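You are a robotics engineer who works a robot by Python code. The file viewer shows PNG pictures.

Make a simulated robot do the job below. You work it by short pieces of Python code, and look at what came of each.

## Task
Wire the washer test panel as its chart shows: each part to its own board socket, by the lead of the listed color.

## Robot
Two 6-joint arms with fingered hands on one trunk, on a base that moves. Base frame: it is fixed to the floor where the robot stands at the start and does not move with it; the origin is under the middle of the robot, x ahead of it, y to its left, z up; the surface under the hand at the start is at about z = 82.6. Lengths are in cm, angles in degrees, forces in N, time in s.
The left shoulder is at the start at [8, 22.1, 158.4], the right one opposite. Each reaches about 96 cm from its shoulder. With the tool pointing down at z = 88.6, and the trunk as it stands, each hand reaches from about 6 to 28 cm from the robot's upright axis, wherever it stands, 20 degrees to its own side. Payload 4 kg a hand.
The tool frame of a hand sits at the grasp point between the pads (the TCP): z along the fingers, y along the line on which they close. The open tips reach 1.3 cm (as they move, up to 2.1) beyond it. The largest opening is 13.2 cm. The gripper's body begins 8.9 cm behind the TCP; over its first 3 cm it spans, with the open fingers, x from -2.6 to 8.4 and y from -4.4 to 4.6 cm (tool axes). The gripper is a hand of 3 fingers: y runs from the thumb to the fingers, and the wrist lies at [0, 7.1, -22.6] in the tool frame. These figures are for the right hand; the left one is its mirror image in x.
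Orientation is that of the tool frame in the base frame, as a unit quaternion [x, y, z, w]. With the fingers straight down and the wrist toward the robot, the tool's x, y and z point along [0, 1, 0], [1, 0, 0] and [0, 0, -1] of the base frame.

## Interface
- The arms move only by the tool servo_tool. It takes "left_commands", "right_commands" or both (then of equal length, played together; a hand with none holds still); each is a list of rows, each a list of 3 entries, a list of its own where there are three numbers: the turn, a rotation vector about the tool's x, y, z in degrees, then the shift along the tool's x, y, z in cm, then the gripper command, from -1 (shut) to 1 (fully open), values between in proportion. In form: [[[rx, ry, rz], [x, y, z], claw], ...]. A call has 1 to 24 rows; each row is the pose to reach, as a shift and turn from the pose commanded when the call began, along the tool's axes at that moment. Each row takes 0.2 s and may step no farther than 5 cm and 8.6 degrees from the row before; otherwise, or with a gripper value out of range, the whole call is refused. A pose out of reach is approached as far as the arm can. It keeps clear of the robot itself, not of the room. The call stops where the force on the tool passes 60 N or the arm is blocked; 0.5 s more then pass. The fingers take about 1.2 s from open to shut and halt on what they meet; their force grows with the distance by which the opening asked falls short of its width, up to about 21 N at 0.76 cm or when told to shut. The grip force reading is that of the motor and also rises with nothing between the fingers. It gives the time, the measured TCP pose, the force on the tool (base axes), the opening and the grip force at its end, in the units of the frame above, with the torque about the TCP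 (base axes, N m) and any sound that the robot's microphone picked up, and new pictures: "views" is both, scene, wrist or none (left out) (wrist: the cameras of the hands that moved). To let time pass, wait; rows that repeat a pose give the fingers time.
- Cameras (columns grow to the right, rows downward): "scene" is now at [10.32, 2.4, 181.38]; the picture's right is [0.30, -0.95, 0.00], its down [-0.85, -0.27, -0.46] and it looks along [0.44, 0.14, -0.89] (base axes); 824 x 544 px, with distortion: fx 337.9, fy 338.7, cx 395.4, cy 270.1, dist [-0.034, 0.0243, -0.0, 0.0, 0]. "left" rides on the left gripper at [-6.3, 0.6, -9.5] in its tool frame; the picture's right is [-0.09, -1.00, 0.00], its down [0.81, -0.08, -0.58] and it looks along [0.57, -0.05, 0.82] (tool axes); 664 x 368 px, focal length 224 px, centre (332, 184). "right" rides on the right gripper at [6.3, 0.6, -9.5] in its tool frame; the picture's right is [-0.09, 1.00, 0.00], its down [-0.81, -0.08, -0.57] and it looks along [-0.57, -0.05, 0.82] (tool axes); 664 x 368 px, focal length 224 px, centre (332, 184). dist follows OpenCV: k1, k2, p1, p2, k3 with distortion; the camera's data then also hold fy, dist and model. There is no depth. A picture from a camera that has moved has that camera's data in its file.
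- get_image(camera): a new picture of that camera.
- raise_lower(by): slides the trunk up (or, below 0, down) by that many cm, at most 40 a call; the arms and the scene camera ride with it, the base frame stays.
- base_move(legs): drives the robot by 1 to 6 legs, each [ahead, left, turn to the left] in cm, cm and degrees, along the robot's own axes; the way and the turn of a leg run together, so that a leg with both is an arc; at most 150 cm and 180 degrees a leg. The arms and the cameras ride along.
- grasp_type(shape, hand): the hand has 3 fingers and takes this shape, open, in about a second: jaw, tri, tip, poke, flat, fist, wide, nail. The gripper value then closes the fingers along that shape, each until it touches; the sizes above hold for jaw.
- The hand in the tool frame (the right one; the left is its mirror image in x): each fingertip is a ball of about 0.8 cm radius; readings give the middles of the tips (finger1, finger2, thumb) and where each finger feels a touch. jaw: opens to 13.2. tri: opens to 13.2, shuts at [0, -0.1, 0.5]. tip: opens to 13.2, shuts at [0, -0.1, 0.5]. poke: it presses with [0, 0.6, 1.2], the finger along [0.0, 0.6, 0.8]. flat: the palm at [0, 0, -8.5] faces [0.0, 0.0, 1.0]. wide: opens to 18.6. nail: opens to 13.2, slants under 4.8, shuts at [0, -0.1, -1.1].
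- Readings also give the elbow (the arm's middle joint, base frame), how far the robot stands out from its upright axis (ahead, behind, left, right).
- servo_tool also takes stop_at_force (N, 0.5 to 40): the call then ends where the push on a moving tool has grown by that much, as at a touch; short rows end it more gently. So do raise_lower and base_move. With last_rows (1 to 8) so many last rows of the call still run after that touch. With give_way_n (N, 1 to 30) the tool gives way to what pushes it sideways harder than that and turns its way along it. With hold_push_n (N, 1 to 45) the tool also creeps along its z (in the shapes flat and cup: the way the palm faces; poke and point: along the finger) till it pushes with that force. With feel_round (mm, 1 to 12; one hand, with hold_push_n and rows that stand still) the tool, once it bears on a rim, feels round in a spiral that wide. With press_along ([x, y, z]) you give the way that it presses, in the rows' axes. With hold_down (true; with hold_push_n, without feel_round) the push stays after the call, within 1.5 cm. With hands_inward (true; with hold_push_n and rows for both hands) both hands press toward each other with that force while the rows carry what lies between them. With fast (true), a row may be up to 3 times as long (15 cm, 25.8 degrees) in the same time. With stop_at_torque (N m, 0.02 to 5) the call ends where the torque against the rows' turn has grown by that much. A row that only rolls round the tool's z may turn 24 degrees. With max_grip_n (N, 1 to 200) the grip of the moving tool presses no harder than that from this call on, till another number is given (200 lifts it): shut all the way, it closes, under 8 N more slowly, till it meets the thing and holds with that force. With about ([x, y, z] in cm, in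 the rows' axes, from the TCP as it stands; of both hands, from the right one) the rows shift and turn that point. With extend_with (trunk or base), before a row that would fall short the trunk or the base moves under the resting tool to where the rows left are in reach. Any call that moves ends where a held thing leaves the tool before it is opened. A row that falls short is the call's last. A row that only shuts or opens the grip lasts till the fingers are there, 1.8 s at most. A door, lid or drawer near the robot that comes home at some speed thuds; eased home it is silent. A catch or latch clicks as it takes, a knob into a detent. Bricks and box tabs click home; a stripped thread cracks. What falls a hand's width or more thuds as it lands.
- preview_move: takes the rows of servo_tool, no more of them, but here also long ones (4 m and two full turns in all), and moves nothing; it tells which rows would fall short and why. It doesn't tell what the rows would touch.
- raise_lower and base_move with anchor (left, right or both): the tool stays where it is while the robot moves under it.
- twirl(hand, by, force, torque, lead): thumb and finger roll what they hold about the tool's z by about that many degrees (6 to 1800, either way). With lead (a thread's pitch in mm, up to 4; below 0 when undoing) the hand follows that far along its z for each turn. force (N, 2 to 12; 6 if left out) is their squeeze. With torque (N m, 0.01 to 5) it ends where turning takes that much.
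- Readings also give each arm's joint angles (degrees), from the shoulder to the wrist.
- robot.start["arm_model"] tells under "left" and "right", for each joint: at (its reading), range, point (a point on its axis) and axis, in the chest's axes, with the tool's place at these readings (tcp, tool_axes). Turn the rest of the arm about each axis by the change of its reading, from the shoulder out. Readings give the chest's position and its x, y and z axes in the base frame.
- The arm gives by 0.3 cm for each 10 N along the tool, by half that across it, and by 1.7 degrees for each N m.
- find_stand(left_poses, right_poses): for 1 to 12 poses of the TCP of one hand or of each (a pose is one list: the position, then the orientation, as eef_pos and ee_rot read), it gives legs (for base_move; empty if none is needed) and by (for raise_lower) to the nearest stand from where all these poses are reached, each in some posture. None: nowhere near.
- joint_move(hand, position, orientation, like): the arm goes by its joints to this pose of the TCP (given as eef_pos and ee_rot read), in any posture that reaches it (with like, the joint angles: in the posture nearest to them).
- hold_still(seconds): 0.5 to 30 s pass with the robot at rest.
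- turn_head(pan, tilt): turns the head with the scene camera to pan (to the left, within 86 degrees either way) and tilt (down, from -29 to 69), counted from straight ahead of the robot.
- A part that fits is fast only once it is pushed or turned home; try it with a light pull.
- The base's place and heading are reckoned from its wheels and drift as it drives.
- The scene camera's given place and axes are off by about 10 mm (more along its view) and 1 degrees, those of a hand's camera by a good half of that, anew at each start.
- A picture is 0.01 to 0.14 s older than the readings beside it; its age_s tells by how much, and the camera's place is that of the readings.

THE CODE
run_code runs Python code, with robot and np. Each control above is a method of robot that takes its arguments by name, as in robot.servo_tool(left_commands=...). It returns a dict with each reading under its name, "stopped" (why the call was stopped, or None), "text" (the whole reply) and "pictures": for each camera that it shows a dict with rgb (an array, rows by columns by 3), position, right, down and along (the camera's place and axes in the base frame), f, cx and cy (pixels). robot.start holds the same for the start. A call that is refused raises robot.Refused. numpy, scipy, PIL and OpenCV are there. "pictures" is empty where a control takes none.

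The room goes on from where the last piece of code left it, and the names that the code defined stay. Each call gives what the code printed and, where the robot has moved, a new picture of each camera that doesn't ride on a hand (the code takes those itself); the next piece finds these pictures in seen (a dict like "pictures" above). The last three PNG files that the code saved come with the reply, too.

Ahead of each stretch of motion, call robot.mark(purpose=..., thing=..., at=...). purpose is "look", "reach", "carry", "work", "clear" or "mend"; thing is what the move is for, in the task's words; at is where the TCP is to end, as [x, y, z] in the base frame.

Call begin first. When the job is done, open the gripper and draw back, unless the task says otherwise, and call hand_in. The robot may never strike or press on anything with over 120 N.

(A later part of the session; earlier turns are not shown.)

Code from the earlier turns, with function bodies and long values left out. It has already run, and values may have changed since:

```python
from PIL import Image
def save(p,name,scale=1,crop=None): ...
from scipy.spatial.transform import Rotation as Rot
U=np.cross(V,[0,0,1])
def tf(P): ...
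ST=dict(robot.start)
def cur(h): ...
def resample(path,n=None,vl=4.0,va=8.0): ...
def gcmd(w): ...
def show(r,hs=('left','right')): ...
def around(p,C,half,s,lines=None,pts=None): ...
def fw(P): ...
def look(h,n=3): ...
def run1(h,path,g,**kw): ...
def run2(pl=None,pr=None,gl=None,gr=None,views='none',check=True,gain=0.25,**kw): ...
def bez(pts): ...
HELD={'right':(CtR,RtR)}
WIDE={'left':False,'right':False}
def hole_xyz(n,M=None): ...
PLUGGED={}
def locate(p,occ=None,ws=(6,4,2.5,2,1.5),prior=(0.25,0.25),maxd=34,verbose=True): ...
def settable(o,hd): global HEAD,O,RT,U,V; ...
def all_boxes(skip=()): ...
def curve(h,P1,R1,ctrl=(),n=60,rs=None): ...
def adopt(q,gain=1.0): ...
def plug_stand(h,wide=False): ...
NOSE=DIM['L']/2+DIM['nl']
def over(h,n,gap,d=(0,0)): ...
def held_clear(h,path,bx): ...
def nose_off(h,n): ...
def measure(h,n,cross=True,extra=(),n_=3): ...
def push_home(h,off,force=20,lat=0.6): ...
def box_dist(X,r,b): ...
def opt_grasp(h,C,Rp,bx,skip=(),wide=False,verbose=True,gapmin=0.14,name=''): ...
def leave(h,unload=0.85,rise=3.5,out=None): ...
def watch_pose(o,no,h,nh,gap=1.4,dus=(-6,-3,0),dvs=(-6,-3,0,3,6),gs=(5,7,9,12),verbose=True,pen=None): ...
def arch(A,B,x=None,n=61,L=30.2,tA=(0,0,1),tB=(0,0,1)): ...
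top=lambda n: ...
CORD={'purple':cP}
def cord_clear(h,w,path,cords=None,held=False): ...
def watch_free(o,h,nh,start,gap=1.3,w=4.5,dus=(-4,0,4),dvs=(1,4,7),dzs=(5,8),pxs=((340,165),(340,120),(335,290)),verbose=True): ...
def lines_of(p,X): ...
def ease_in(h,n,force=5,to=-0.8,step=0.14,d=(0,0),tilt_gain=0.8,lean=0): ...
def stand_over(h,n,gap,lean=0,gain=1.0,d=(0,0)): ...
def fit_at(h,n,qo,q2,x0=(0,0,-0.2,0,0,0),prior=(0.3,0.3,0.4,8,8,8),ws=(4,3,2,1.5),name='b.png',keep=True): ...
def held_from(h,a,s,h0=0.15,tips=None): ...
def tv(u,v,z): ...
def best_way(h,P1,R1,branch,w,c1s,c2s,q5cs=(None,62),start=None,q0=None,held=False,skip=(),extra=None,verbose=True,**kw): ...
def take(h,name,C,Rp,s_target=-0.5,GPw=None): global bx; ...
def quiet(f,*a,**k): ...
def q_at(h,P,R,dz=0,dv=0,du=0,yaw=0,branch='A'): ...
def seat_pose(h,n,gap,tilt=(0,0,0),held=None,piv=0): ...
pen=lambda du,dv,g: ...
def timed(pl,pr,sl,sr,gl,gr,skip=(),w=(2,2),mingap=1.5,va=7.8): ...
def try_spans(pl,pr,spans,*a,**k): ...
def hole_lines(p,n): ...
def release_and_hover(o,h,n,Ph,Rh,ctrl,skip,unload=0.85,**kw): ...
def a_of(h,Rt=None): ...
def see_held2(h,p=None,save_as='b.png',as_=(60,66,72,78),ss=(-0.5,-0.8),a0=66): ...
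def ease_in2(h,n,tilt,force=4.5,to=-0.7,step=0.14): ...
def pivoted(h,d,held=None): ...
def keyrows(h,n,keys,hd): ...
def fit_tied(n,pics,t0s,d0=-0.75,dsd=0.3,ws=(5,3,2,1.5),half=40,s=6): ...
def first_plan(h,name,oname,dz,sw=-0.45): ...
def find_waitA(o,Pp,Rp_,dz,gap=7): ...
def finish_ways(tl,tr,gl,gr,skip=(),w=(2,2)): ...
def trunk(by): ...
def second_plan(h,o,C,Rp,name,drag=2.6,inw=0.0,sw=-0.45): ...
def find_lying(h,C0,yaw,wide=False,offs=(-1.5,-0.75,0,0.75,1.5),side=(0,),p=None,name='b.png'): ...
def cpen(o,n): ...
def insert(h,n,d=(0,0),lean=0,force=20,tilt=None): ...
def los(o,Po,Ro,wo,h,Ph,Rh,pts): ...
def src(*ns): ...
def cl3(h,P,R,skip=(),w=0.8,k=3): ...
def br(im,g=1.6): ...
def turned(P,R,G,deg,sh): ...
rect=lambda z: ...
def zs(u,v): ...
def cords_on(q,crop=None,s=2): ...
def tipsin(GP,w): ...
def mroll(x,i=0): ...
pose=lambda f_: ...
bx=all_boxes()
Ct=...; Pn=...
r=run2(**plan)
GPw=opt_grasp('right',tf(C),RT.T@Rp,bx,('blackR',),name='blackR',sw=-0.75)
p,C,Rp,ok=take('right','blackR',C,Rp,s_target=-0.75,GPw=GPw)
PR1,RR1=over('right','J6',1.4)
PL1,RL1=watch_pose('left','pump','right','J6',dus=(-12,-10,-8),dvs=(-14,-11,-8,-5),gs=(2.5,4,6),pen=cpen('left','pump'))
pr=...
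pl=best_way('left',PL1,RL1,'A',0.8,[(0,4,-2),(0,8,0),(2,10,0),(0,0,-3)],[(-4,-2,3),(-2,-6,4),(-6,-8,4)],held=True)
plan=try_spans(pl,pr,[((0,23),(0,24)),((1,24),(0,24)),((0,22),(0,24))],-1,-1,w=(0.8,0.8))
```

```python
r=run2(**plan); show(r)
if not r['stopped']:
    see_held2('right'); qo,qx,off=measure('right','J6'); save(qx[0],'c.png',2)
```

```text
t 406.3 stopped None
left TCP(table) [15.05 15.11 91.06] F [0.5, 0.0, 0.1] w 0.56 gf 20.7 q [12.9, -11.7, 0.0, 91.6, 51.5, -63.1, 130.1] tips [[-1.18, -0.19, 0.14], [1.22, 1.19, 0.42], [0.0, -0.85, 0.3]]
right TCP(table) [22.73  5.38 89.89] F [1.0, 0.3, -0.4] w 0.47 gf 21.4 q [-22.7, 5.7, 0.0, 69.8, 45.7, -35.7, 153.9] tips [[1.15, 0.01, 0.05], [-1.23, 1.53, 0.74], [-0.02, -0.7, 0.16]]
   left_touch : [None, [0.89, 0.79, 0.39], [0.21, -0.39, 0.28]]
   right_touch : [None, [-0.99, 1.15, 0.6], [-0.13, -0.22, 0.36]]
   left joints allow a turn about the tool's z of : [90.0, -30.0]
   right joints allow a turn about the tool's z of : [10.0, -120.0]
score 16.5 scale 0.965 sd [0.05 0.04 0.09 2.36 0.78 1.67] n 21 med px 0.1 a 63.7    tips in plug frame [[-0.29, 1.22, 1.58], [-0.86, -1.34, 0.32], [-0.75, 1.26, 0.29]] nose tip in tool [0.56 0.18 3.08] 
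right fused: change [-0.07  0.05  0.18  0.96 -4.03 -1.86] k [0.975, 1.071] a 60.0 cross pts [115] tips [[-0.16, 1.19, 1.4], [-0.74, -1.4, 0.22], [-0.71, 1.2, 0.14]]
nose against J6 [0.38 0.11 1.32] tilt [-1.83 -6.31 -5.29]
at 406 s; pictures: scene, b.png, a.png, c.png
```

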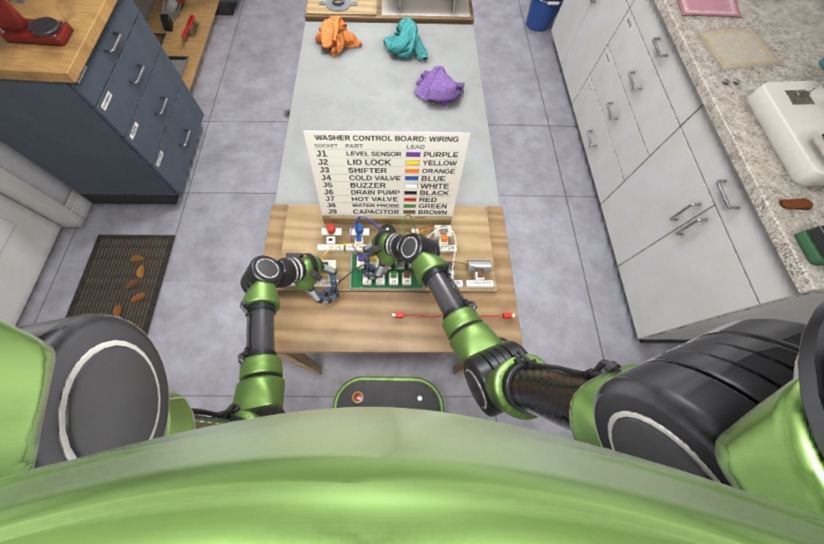

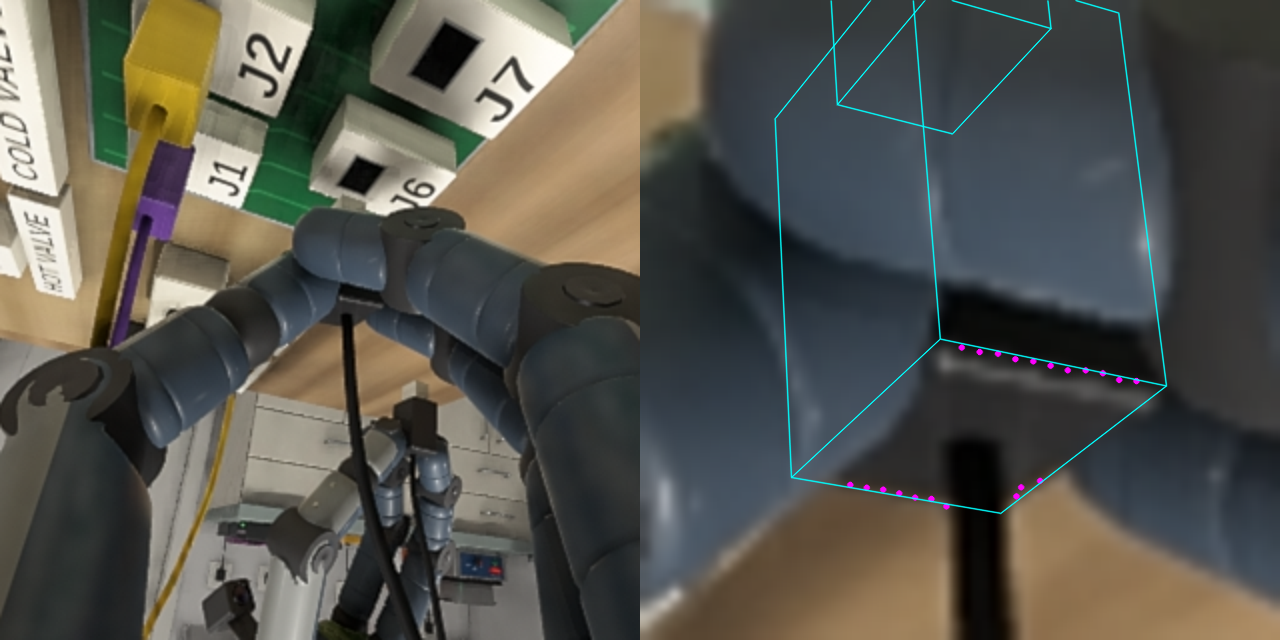

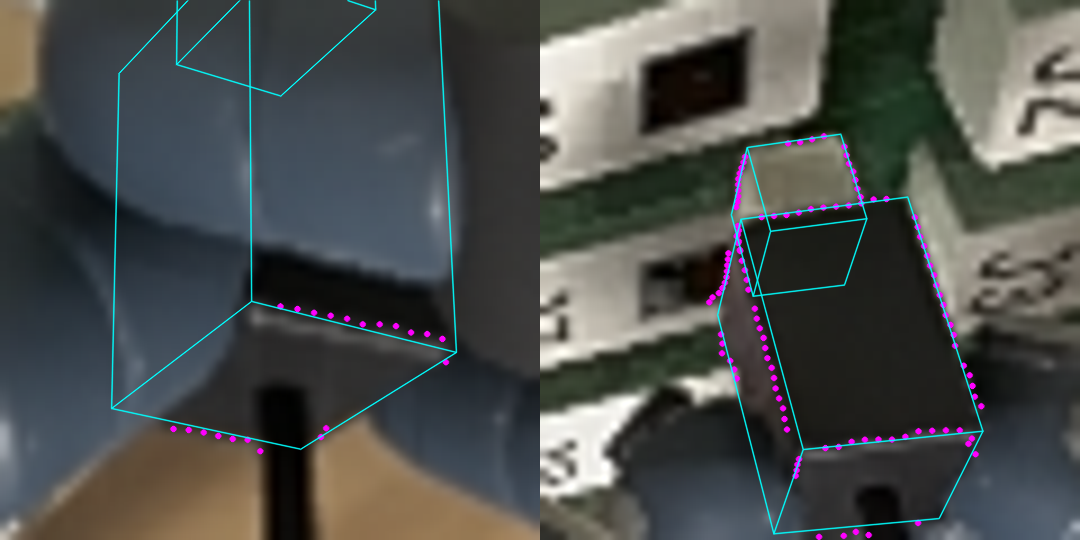

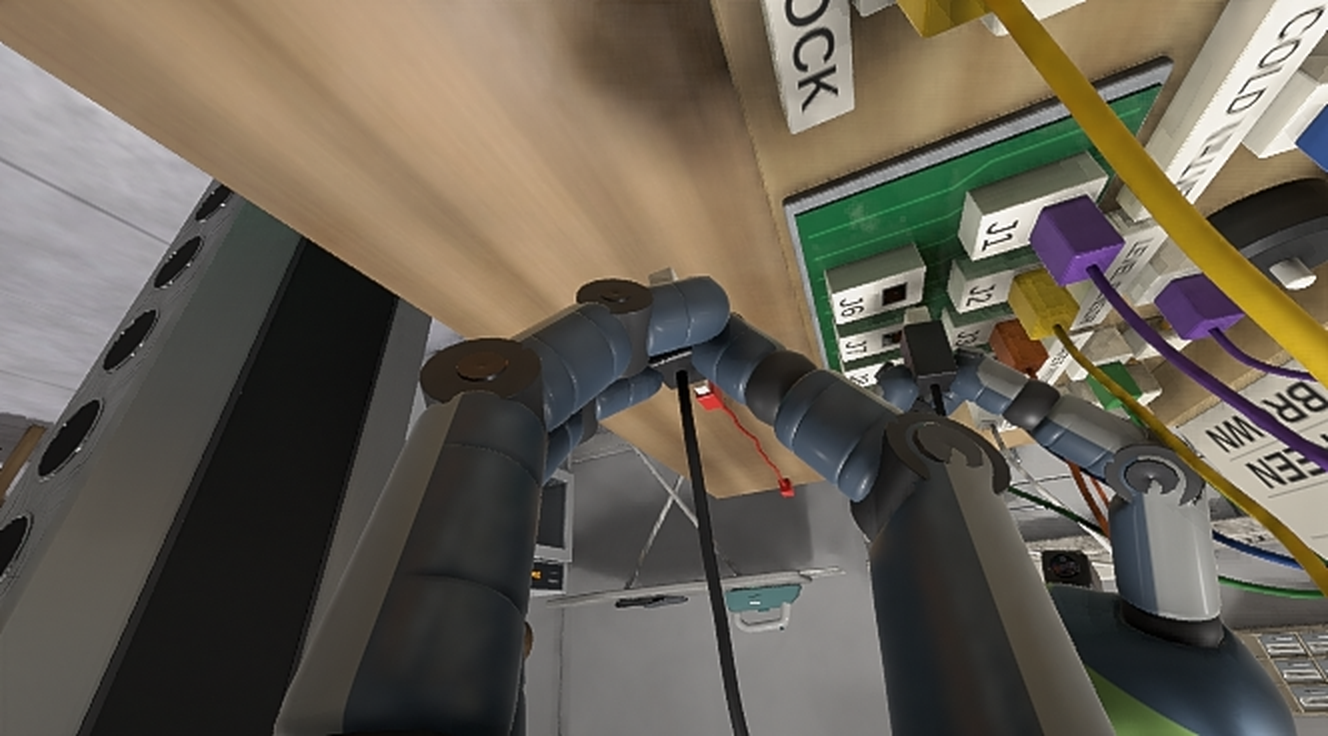

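```python
h='right'; x=fit_at(h,'J6',qo,qx[0],x0=tuple(off)+(-1.8,-6.3,-5.3),ws=(2,1.5,1.5),name=None)
P1,R1=stand_over(h,'J6',0.5); print(q_at(h,P1,R1))
robot.mark(purpose='work',thing='black plug into J6 socket',at=[float(x) for x in over(h,'J6',-0.9)[0]])
r=run1(h,resample([cur(h),(P1,R1)],3),-1,stop_at_force=5); print(r['stopped'],r['right_contact_force'])
qo,qx,off=measure(h,'J6')
x=fit_at(h,'J6',qo,qx[0],x0=tuple(off)+(0,0,0),keep=False,ws=(2.5,2,1.5))
```

```text
nose, tilt [ 0.37  0.13  1.33 -1.96 -5.94 -6.7 ] med 0.19 102 tips [[-0.15, 1.22, 1.39], [-0.71, -1.4, 0.28], [-0.7, 1.2, 0.14]]
[-19.68  11.86   0.    60.01  54.07 -44.12 144.52]
None [0.7, -0.2, -0.7]
right fused: change [ 0.    0.08  0.07 -8.73 -0.    0.24] k [0.976, 1.065] a 59.8 cross pts [130] tips [[-0.15, 0.93, 1.48], [-0.72, -1.5, -0.02], [-0.7, 1.09, 0.23]]
nose against J6 [ 0.06 -0.24  0.43] tilt [-0.17 -0.21  8.52]
nose, tilt [ 0.05 -0.22  0.45 -0.62 -0.44  7.88] med 0.27 129 tips [[-0.11, 0.96, 1.5], [-0.71, -1.48, 0.03], [-0.68, 1.11, 0.26]]
at 408 s; pictures: scene, a.png, b.png
```

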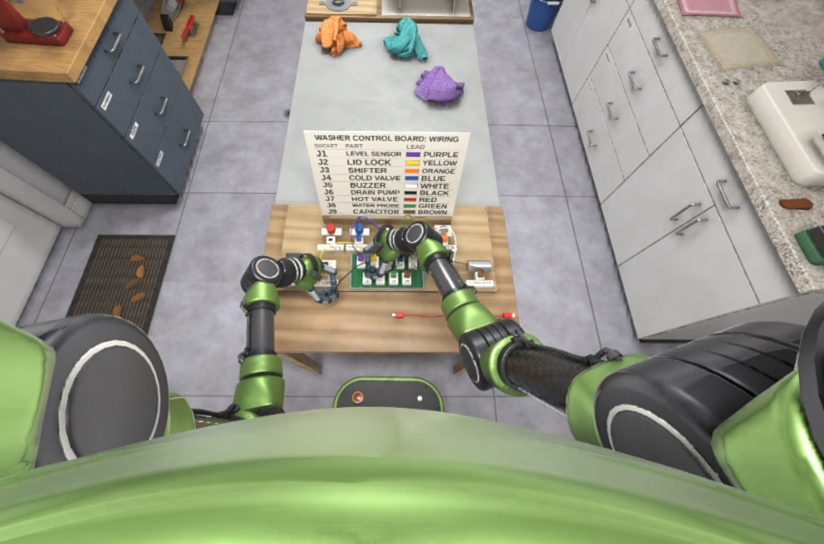

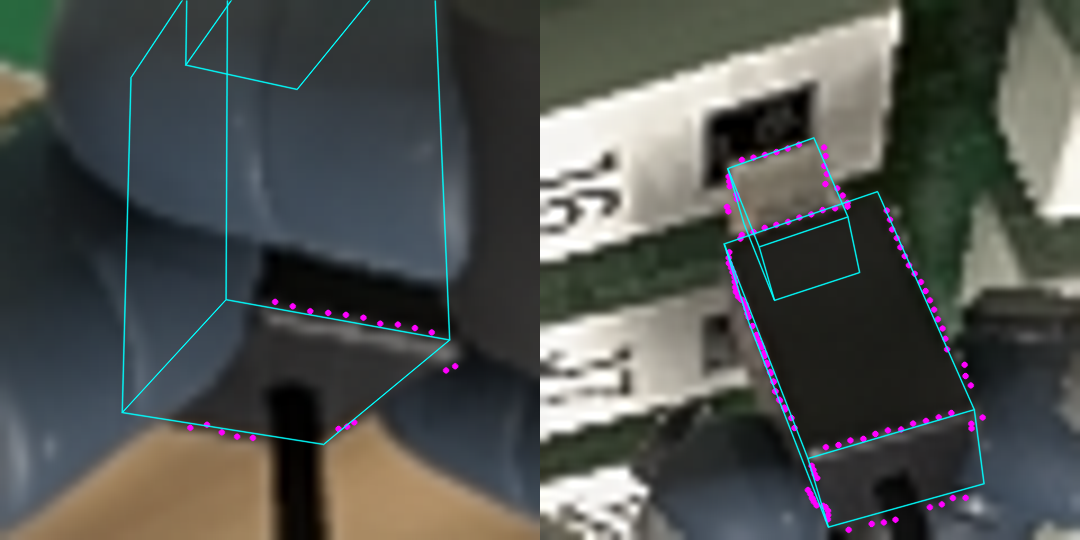

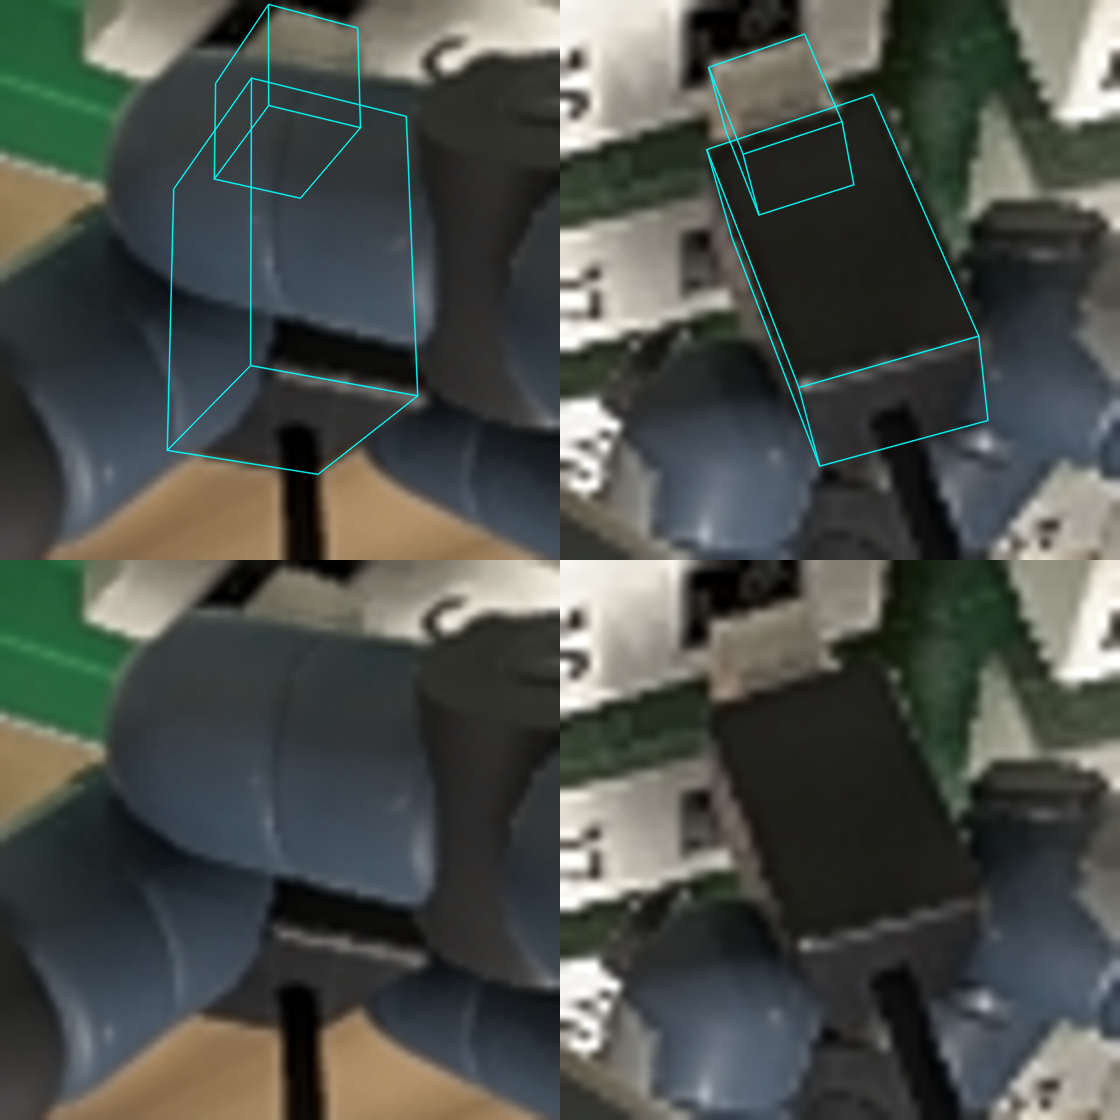

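```python
qo=adopt(locate(look('right',6),verbose=True)); q2=adopt(locate(look('left',6),verbose=True))
quiet(see_held2,'right',save_as=None); nose_off(h,'J6')
for x0 in((0.05,-0.05,0.5,0,0,0),(0.0,-0.1,0.45,0,0,2),(0.05,0,0.5,0,0,-2)):
    x=fit_at(h,'J6',qo,q2,x0=x0,keep=False,ws=(1.5,1.2,1.0),prior=(0.2,0.2,0.2,4,4,2))
```

```text
located: shift [-0.01  0.01  0.01] turn [ 0.06 -0.02 -0.02] n 148 med px 0.23 sd [0.02 0.03 0.02]
located: shift [-0.    0.   -0.01] turn [-0.01  0.01  0.  ] n 138 med px 0.25 sd [0.03 0.04 0.05]
nose against J6 [-0.03 -0.04  0.43] tilt [ 3.77 -3.27  3.47]
nose, tilt [ 0.03 -0.21  0.47 -1.53  0.19  6.87] med 0.18 99 tips [[-0.07, 0.97, 1.53], [-0.66, -1.5, 0.11], [-0.66, 1.1, 0.29]]
nose, tilt [ 0.01 -0.28  0.46 -2.39 -0.59  1.83] med 0.17 100 tips [[-0.05, 1.16, 1.4], [-0.68, -1.42, 0.22], [-0.65, 1.18, 0.17]]
nose, tilt [-0.01 -0.19  0.48 -1.33  0.87  4.04] med 0.13 78 tips [[-0.09, 1.06, 1.49], [-0.63, -1.48, 0.19], [-0.67, 1.12, 0.25]]
at 408 s; pictures: b.png
```

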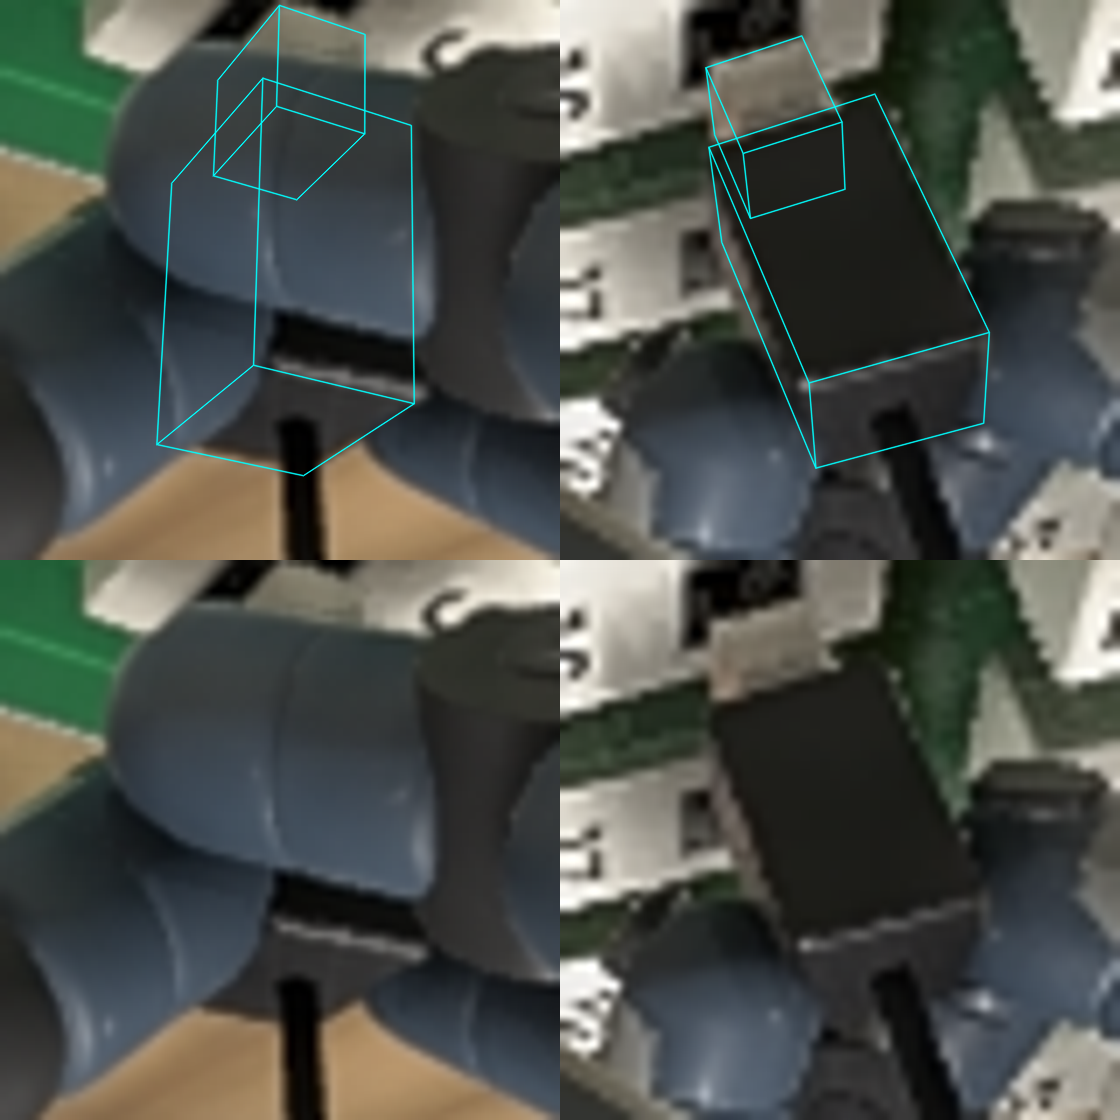

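```python
def set_held(h,n,x):
    Rw=RT@Rot.from_rotvec(x[3:6],degrees=True).as_matrix()@RT.T@plug_stand(h,WIDE[h]); C=fw(hole_xyz(n))+RT@np.array(x[:3])-Rw[:,0]*NOSE; P,R=cur(h); HELD[h]=(R.T@(C-P),R.T@Rw)
set_held(h,'J6',(0.0,-0.18,0.47,-0.5,-0.3,3))
r=ease_in(h,'J6',force=4.5)
qo=adopt(locate(look('right',5),verbose=False)); q2=adopt(locate(look('left',5),verbose=False)); o_=nose_off(h,'J6')
x=fit_at(h,'J6',qo,q2,x0=tuple(o_)+(0,0,0),keep=False,ws=(2,1.5,1.2),prior=(0.2,0.2,0.2,4,4,2))
```

```text
rows 11 | stopped in row 10 (rig F [-1.3, -1.0, -0.4] heard None touch [None, [-0.99, 1.14, 0.61], [-0.08, -0.15, 0.32]]
nose against J6 [ 0.05  0.06 -0.23] tilt [-0.23 -0.14  0.75]
nose, tilt [-0.05  0.13 -0.23  2.36  2.46  3.01] med 0.27 105 tips [[-0.21, 1.06, 1.47], [-0.61, -1.46, 0.09], [-0.71, 1.14, 0.2]]
at 410 s; pictures: scene, b.png
```

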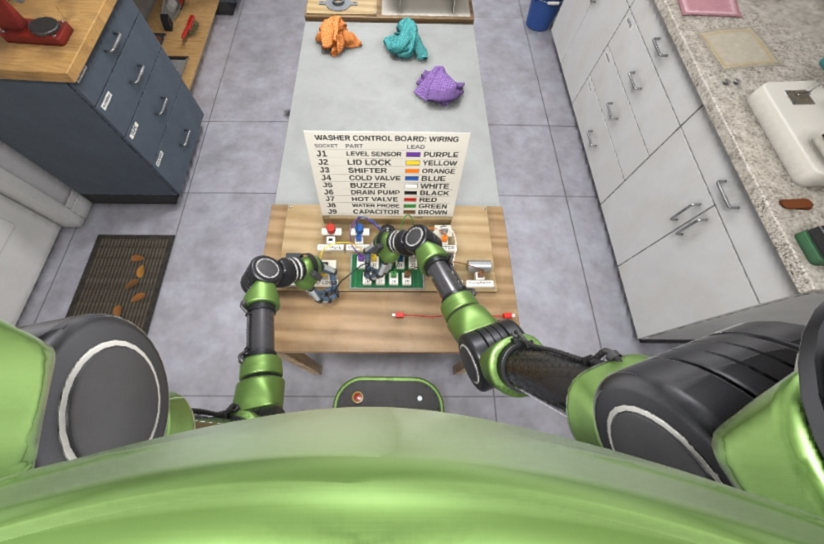

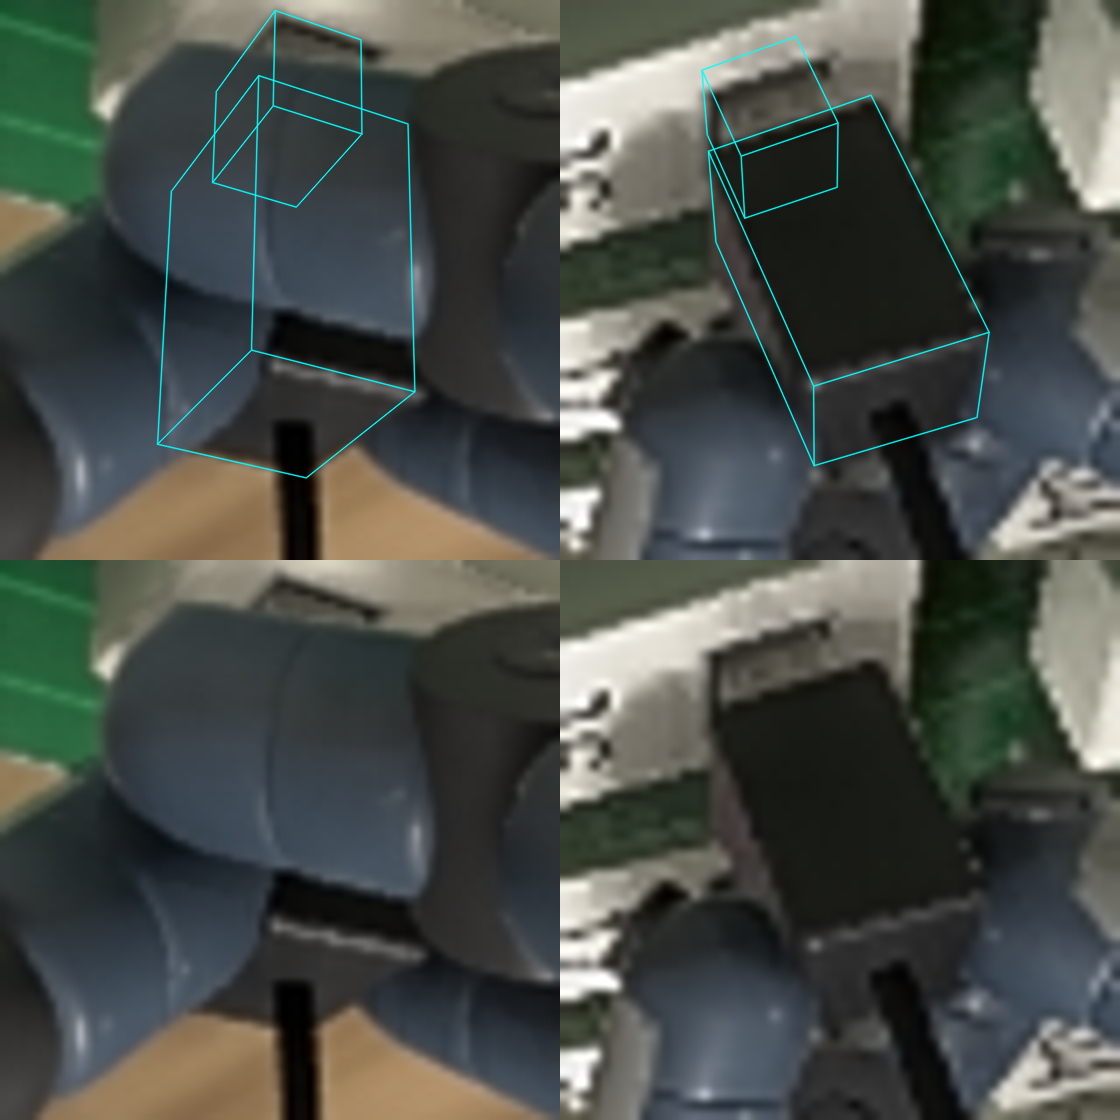

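```python
r=push_home(h,np.array([0.05,0.03,-0.23]))
q2=locate(look('left',4),verbose=False); Image.fromarray(fit_tied('J6',[q2],[(0,0,0)],half=34,s=8)).save('a.png')
see_held2('left'); print(bx['Ppump'])
```

```text
push:  F [-2.8, 0.1, 17.6] heard snap tips [[1.15, 0.01, 0.05], [-1.2, 1.57, 0.7], [0.0, -0.55, 0.16]] touch [None, [-0.92, 1.14, 0.55], [-0.04, -0.07, 0.15]]
J6 depth, tilt [-0.8  -2.04  0.77  3.76] med 0.27 86
score 20.9 scale 0.964 sd [0.05 0.04 0.1  1.24 0.88 1.46] n 24 med px 0.11 a 69.0    tips in plug frame [[-0.57, -1.2, 1.53], [-0.93, 1.2, 0.18], [-0.9, -1.18, 0.21]] nose tip in tool [-0.23  0.46  3.22] 
((np.float64(24.299999999999997), np.float64(26.0), 0), (np.float64(28.599999999999998), np.float64(31.0), np.float64(87.2565592564303)))
at 412 s; pictures: scene, a.png, b.png
```

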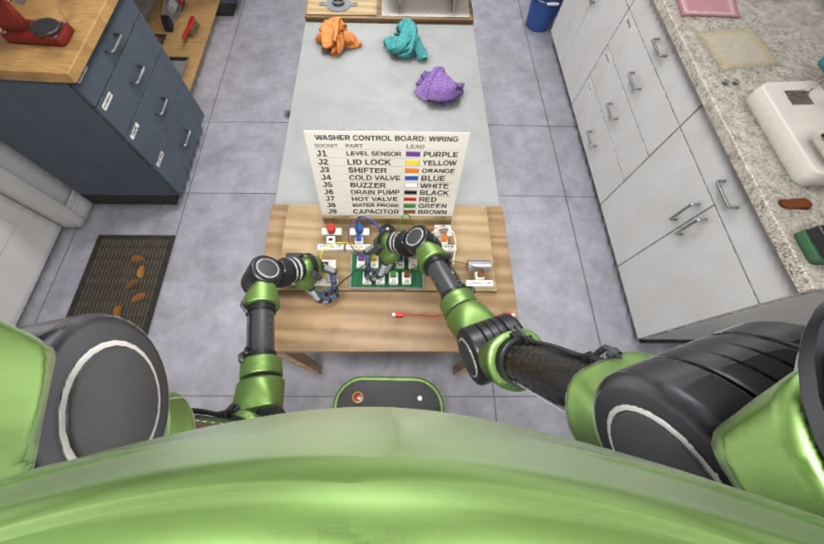

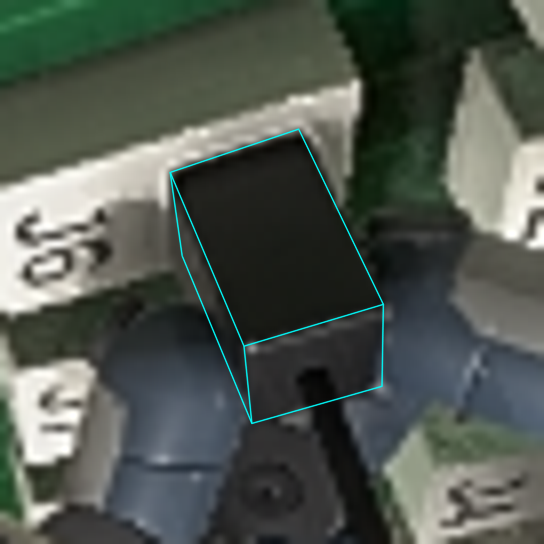

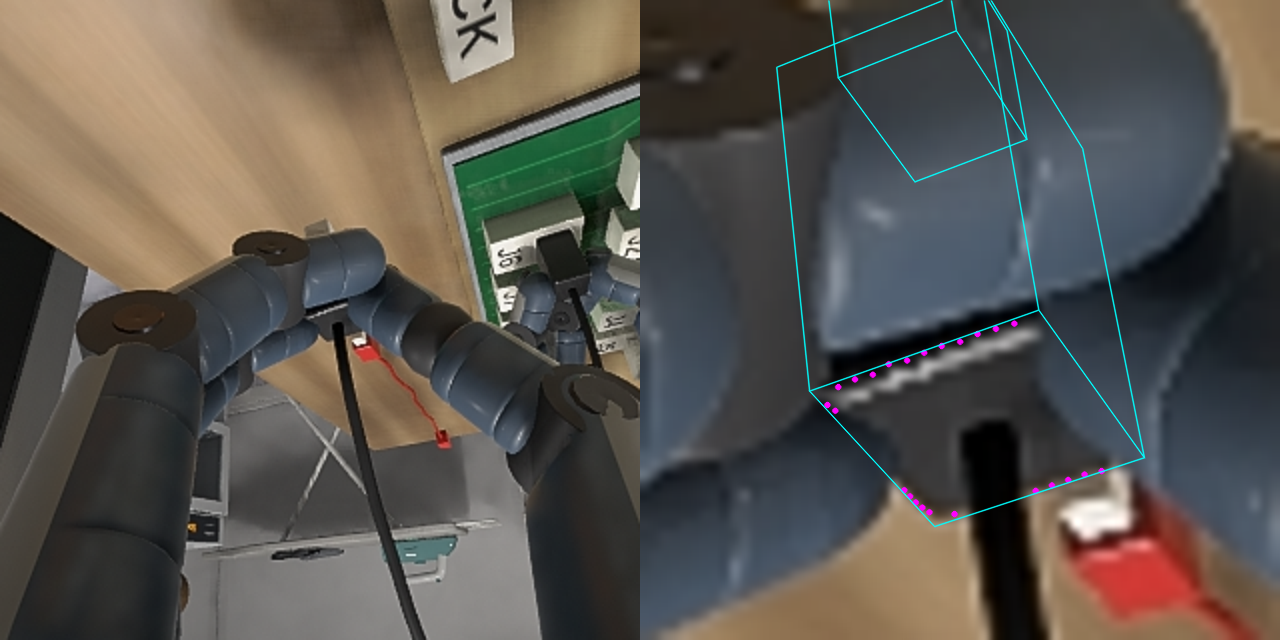

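```python
PLUGGED['J6']='black'; bx=all_boxes()
h='left'; Ph,Rh=seat_pose(h,'pump',1.4,(0,-2,0)); print(q_at(h,Ph,Rh),cl3(h,Ph,Rh))
a0,a1=leave('right',0.9); P0,R0=a0; tips=np.array(ST['right_fingertips']); print((tips[1]+tips[2])/2)
B_=top('pump')+[0,0,2.3]; CORD['black']=arch(top('J6'),B_,arch(top('J6'),B_))
Po,Ro=watch_free('right','left','pump',a0,w=2.0,dus=(-12,-9),dvs=(-10,-6,-3,0),dzs=(3,5),pxs=((340,165),(340,120),(240,150))); print(tf(Po))
```

```text
[ 30.01   4.38   0.    73.6   54.2  -71.67 111.82] [('Ppump', 1.84), ('pump', 3.4), ('lpump', 4.55)]
[-0.6   0.51  0.43]
[9.6, -9, -6, 3, None, 0.53, [184.0, 184.0], 27.7, 15.3, 0, 6.38, 2.1, 4]
[10.6, -9, -3, 5, None, 0.65, [191.0, 177.0], 31.2, 18.5, 0, 7.17, 3.0, 5]
[10.8, -12, -3, 3, None, 0.85, [154.0, 188.0], 31.0, 19.0, 0, 6.38, 5.1, 6]
[13.76 11.41 90.54]
at 412 s; pictures: none, as the robot has not moved
```

```python
Po=P0+tv(-9,4,3); P1=P0-U*0.3; f_=bez([P1,P1+tv(0,-1.5,2.5),P1+tv(-0.5,-4.5,4),P1+tv(-10,-2,3.5),Po]); pr=[(f_(s),R0) for s in np.linspace(0,1,41)]
print(los('right',Po,R0,1.9,'left',Ph,Rh,[fw(hole_xyz('pump')+[0,0,z]) for z in(0.1,1.4,2.8)]))
P,R=cur(h); pl=curve(h,Ph,Rh,ctrl=[P+tv(0,8,0.5),Ph+tv(-6,0,1.5)])
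plan=try_spans(pl,pr,[((1,11),(4,17)),((1,12),(4,19))],-1,lambda i:-1 if i==0 else gcmd(1.9),skip=('J6','plJ6'),w=(0.8,1.9))
plan['pr'][0]=(P0,R0); plan['pr'][1]=(P0-U*0.1,R0)
print([cl3('right',*p_,w=1.9,k=2) for p_ in plan['pr'][3:8]]); print([cord_clear('right',1.9,[p_])[0][:2] for p_ in plan['pr'][3:]])
cs={k:v for k,v in CORD.items() if k!='black'}; print([cord_clear('left',0.8,[p_],cords=cs,held=True)[0][:2] for p_ in plan['pl'][:11]],[c[0] for c in held_clear('left',plan['pl'][:11],bx)])
```

```text
(np.float64(0.35684947810154655), array([185.53, 190.24]), np.float64(29.530212970800413))
rows 17 arm gap 9.0 margins 40 7 body 29 78
 clear L ('Ppump', (1.84, 18)) R ('J7', (0.22, 18)) TCP span max 26.1 end q [ 30.   4.   0.  74.  54. -72. 112.] [-31.  -1.   0.  79.  42. -38. 165.]
 fast False max turn 0.9 min|q6| 6.0 6.0 spans [13, 13, 15, 16, 18, 21, 23, 25, 26, 26, 26, 26, 25, 24, 23, 22, 22]
[[('J7', 0.22), ('plJ6', 0.39)], [('plJ6', 0.37), ('J7', 0.63)], [('plJ6', 0.47), ('J7', 1.32)], [('plJ6', 0.81), ('J7', 2.07)], [('plJ6', 1.46), ('plJ8', 2.62)]]
[(-0.7, 'yellow'), (-0.7, 'yellow'), (-0.8, 'yellow'), (-0.4, 'yellow'), (0.6, 'yellow'), (1.4, 'black'), (2.0, 'black'), (2.4, 'black'), (2.7, 'black'), (2.7, 'black'), (2.6, 'black'), (2.4, 'black'), (2.2, 'black'), (2.1, 'black')]
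[(2.6, 'yellow'), (2.3, 'yellow'), (2.1, 'yellow'), (2.5, 'yellow'), (3.7, 'yellow'), (5.2, 'yellow'), (6.7, 'yellow'), (7.9, 'yellow'), (8.4, 'yellow'), (8.4, 'yellow'), (8.4, 'yellow')] [5.6, 5.5, 5.6, 5.5, 5.3, 4.9, 4.3, 3.6, 2.3, 1.6, 1.3]
at 412 s; pictures: scene
```

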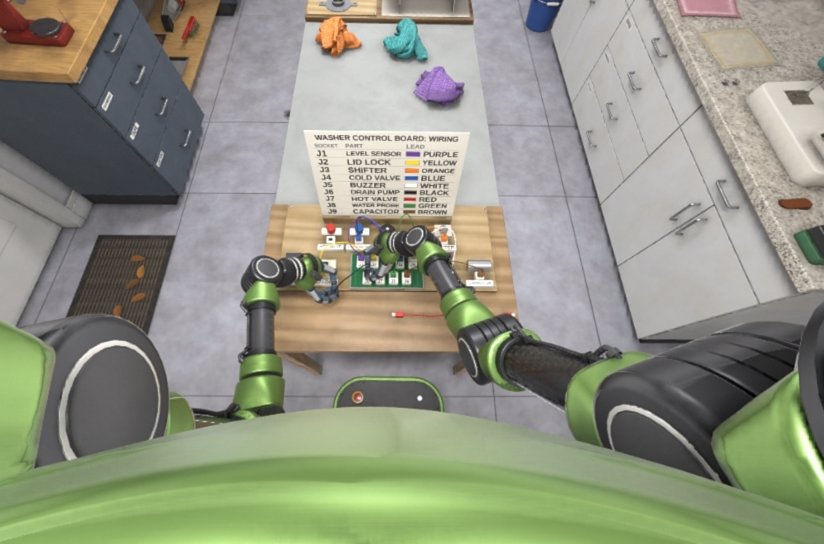

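```python
robot.mark(purpose='carry',thing='black plug to drain pump socket',at=[float(x) for x in Ph])
r=run2(**plan); show(r)
if not r['stopped']:
    see_held2('left'); qo,qx,off=measure('left','pump'); save(qx[0],'c.png',2)
```

```text
t 416.9 stopped None
left TCP(table) [22.71 29.25 90.11] F [0.2, 0.9, -0.5] w 0.56 gf 20.8 q [30.2, 4.1, 0.0, 73.8, 53.9, -72.1, 111.7] tips [[-1.18, -0.19, 0.14], [1.22, 1.19, 0.42], [0.0, -0.85, 0.3]]
right TCP(table) [13.75  9.41 90.55] F [-0.7, -0.1, -0.5] w 2.0 gf 0.1 q [-30.7, -1.2, 0.0, 78.6, 43.1, -38.5, 164.1] tips [[1.22, 1.75, 0.53], [-1.27, 1.82, 0.49], [0.0, -1.93, 0.4]]
   left_touch : [None, [0.94, 0.82, 0.39], [0.2, -0.5, 0.31]]
   left joints allow a turn about the tool's z of : [90.0, -40.0]
   right joints allow a turn about the tool's z of : [0.0, -340.0]
score 20.1 scale 0.964 sd [0.05 0.04 0.1  1.22 0.87 1.44] n 26 med px 0.13 a 68.5    tips in plug frame [[-0.58, -1.19, 1.55], [-0.92, 1.2, 0.17], [-0.93, -1.18, 0.23]] nose tip in tool [-0.24  0.52  3.22] 
left fused: change [ 0.05 -0.04 -0.03  1.91 -2.17 -3.39] k [0.974, 1.041] a 66.1 cross pts [68] tips [[-0.5, -1.14, 1.64], [-1.03, 1.19, 0.2], [-0.89, -1.19, 0.33]]
nose against pump [0.   0.15 1.43] tilt [ 2.78 -4.55 -2.67]
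at 417 s; pictures: scene, b.png, a.png, c.png
```

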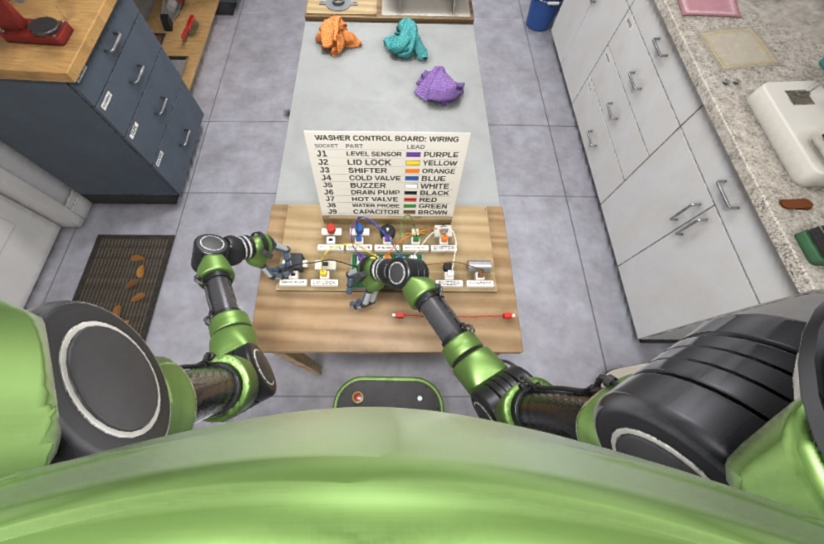

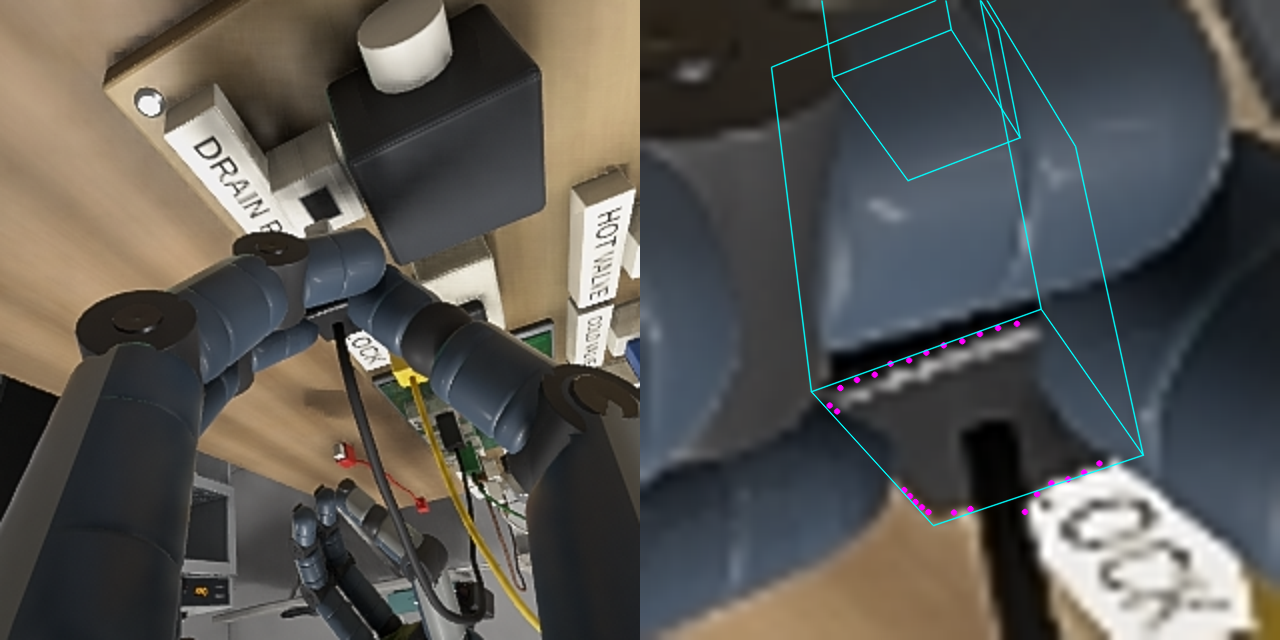

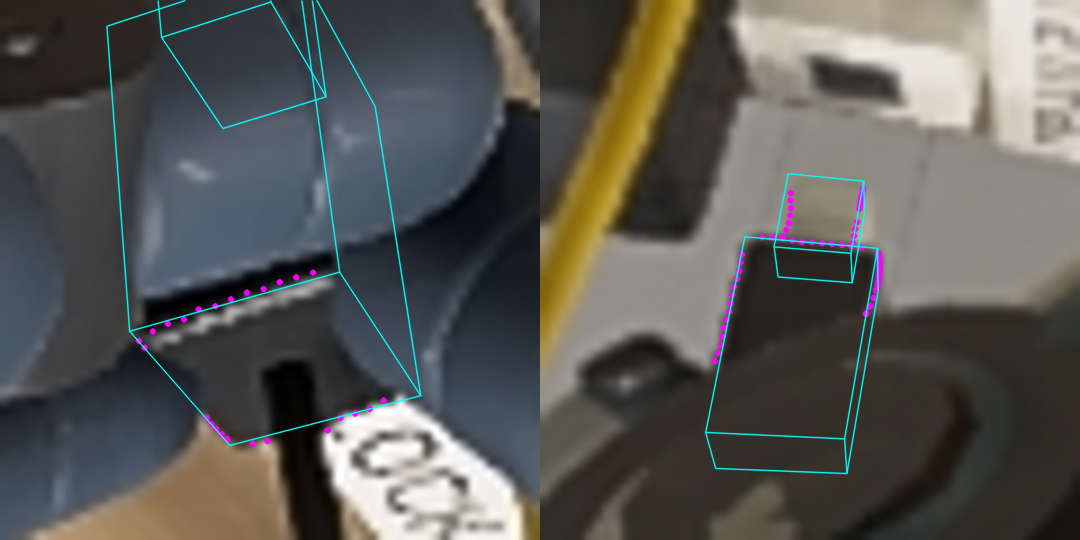

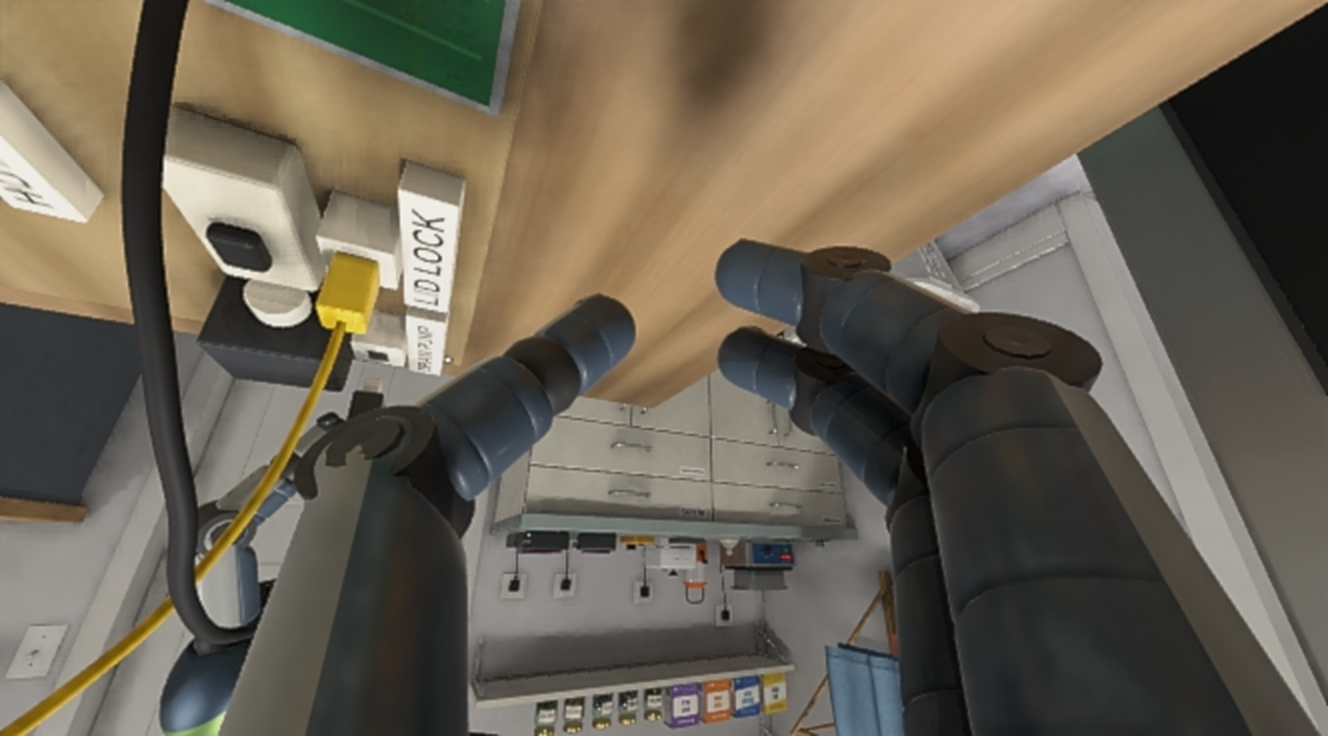

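```python
Hf=HELD['left']; quiet(see_held2,'left',save_as=None); nose_off('left','pump'); Ho=HELD['left']
def boxl(q_,b,zb=83.2):
    (u0,v0,_),(u1,v1,z1)=b; cs=[[u0,v0],[u1,v0],[u1,v1],[u0,v1],[u0,v0]]
    return lines_of(q_,[fw(np.array(c+[z1])) for c in cs])+sum([lines_of(q_,[fw(np.array(c+[z1])),fw(np.array(c+[zb]))]) for c in cs[:4]],[])
cP=fw(np.array([25,28.5,86.]))
Image.fromarray(np.hstack([around(qo,cP,90,3,boxl(qo,bx['Ppump'])),around(qx[0],cP,45,6,boxl(qx[0],bx['Ppump']))])).save('a.png')
HELD['left']=((Hf[0]*0.6+Ho[0]*0.4),Rot.from_matrix([Hf[1],Ho[1]]).mean([0.6,0.4]).as_matrix()); nose_off('left','pump')
tips=np.array(ST['left_fingertips'])
for ln in(0,-2,-4):
    P,R=seat_pose('left','pump',-0.85,(0,ln,0)); X=np.array([tf(x) for x in P+tips@R.T]); print(ln,X.round(2).tolist(),box_dist(X,np.full(3,0.8),bx['Ppump']).round(2),cl3('left',P,R,k=1))
```

```text
nose against pump [-0.16  0.1   1.46] tilt [ 0.52 -1.2  -0.74]
nose against pump [-0.07  0.13  1.44] tilt [ 1.88 -3.21 -1.9 ]
0 [[23.56, 30.1, 87.29], [21.21, 28.69, 87.75], [23.58, 28.79, 87.67]] [-0.06  2.33  0.03] [('Ppump', 0.07)]
-2 [[23.47, 30.1, 87.33], [21.1, 28.69, 87.7], [23.48, 28.79, 87.71]] [0.03 2.43 0.14] [('Ppump', 0.17)]
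-4 [[23.38, 30.1, 87.37], [21.0, 28.69, 87.66], [23.37, 28.79, 87.74]] [0.13 2.53 0.25] [('Ppump', 0.27)]
at 417 s; pictures: a.png
```

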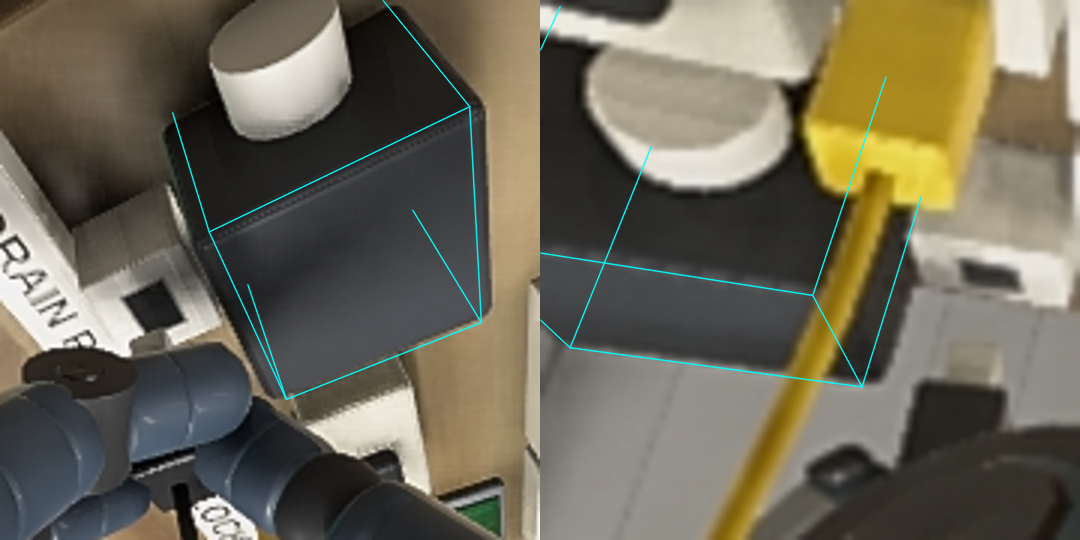

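```python
bx_p=((24.15,26,0),(28.8,31,87.2)); h='left'
robot.mark(purpose='work',thing='black plug into drain pump socket',at=[float(x) for x in seat_pose(h,'pump',-0.85,(0,-3.5,0))[0]])
r=ease_in2(h,'pump',(0,-3.5,0))
qo,qx,off=measure(h,'pump',n_=5); x=fit_at(h,'pump',qo,qx[0],x0=tuple(off)+(0,-3.5,0),keep=False,ws=(2,1.5,1.2),prior=(0.2,0.2,0.2,4,4,2))
```

```text
rows 11 | stopped in row 10 (lef F [-1.7, -0.3, 1.0] heard None touch [None, [0.87, 0.75, 0.42], [0.21, -0.46, 0.34]]
left fused: change [-0.01 -0.    0.02 -1.25 -1.49  2.04] k [0.98, 1.061] a 65.7 cross pts [99] tips [[-0.61, -1.13, 1.71], [-0.93, 1.22, 0.22], [-0.93, -1.16, 0.27]]
nose against pump [ 0.03  0.16 -0.11] tilt [ 1.6  -1.48  1.2 ]
nose, tilt [ 0.01  0.07 -0.12  0.58 -0.94  1.88] med 0.2 86 tips [[-0.66, -1.14, 1.73], [-0.93, 1.23, 0.27], [-0.96, -1.15, 0.3]]
at 419 s; pictures: scene, a.png, b.png
```

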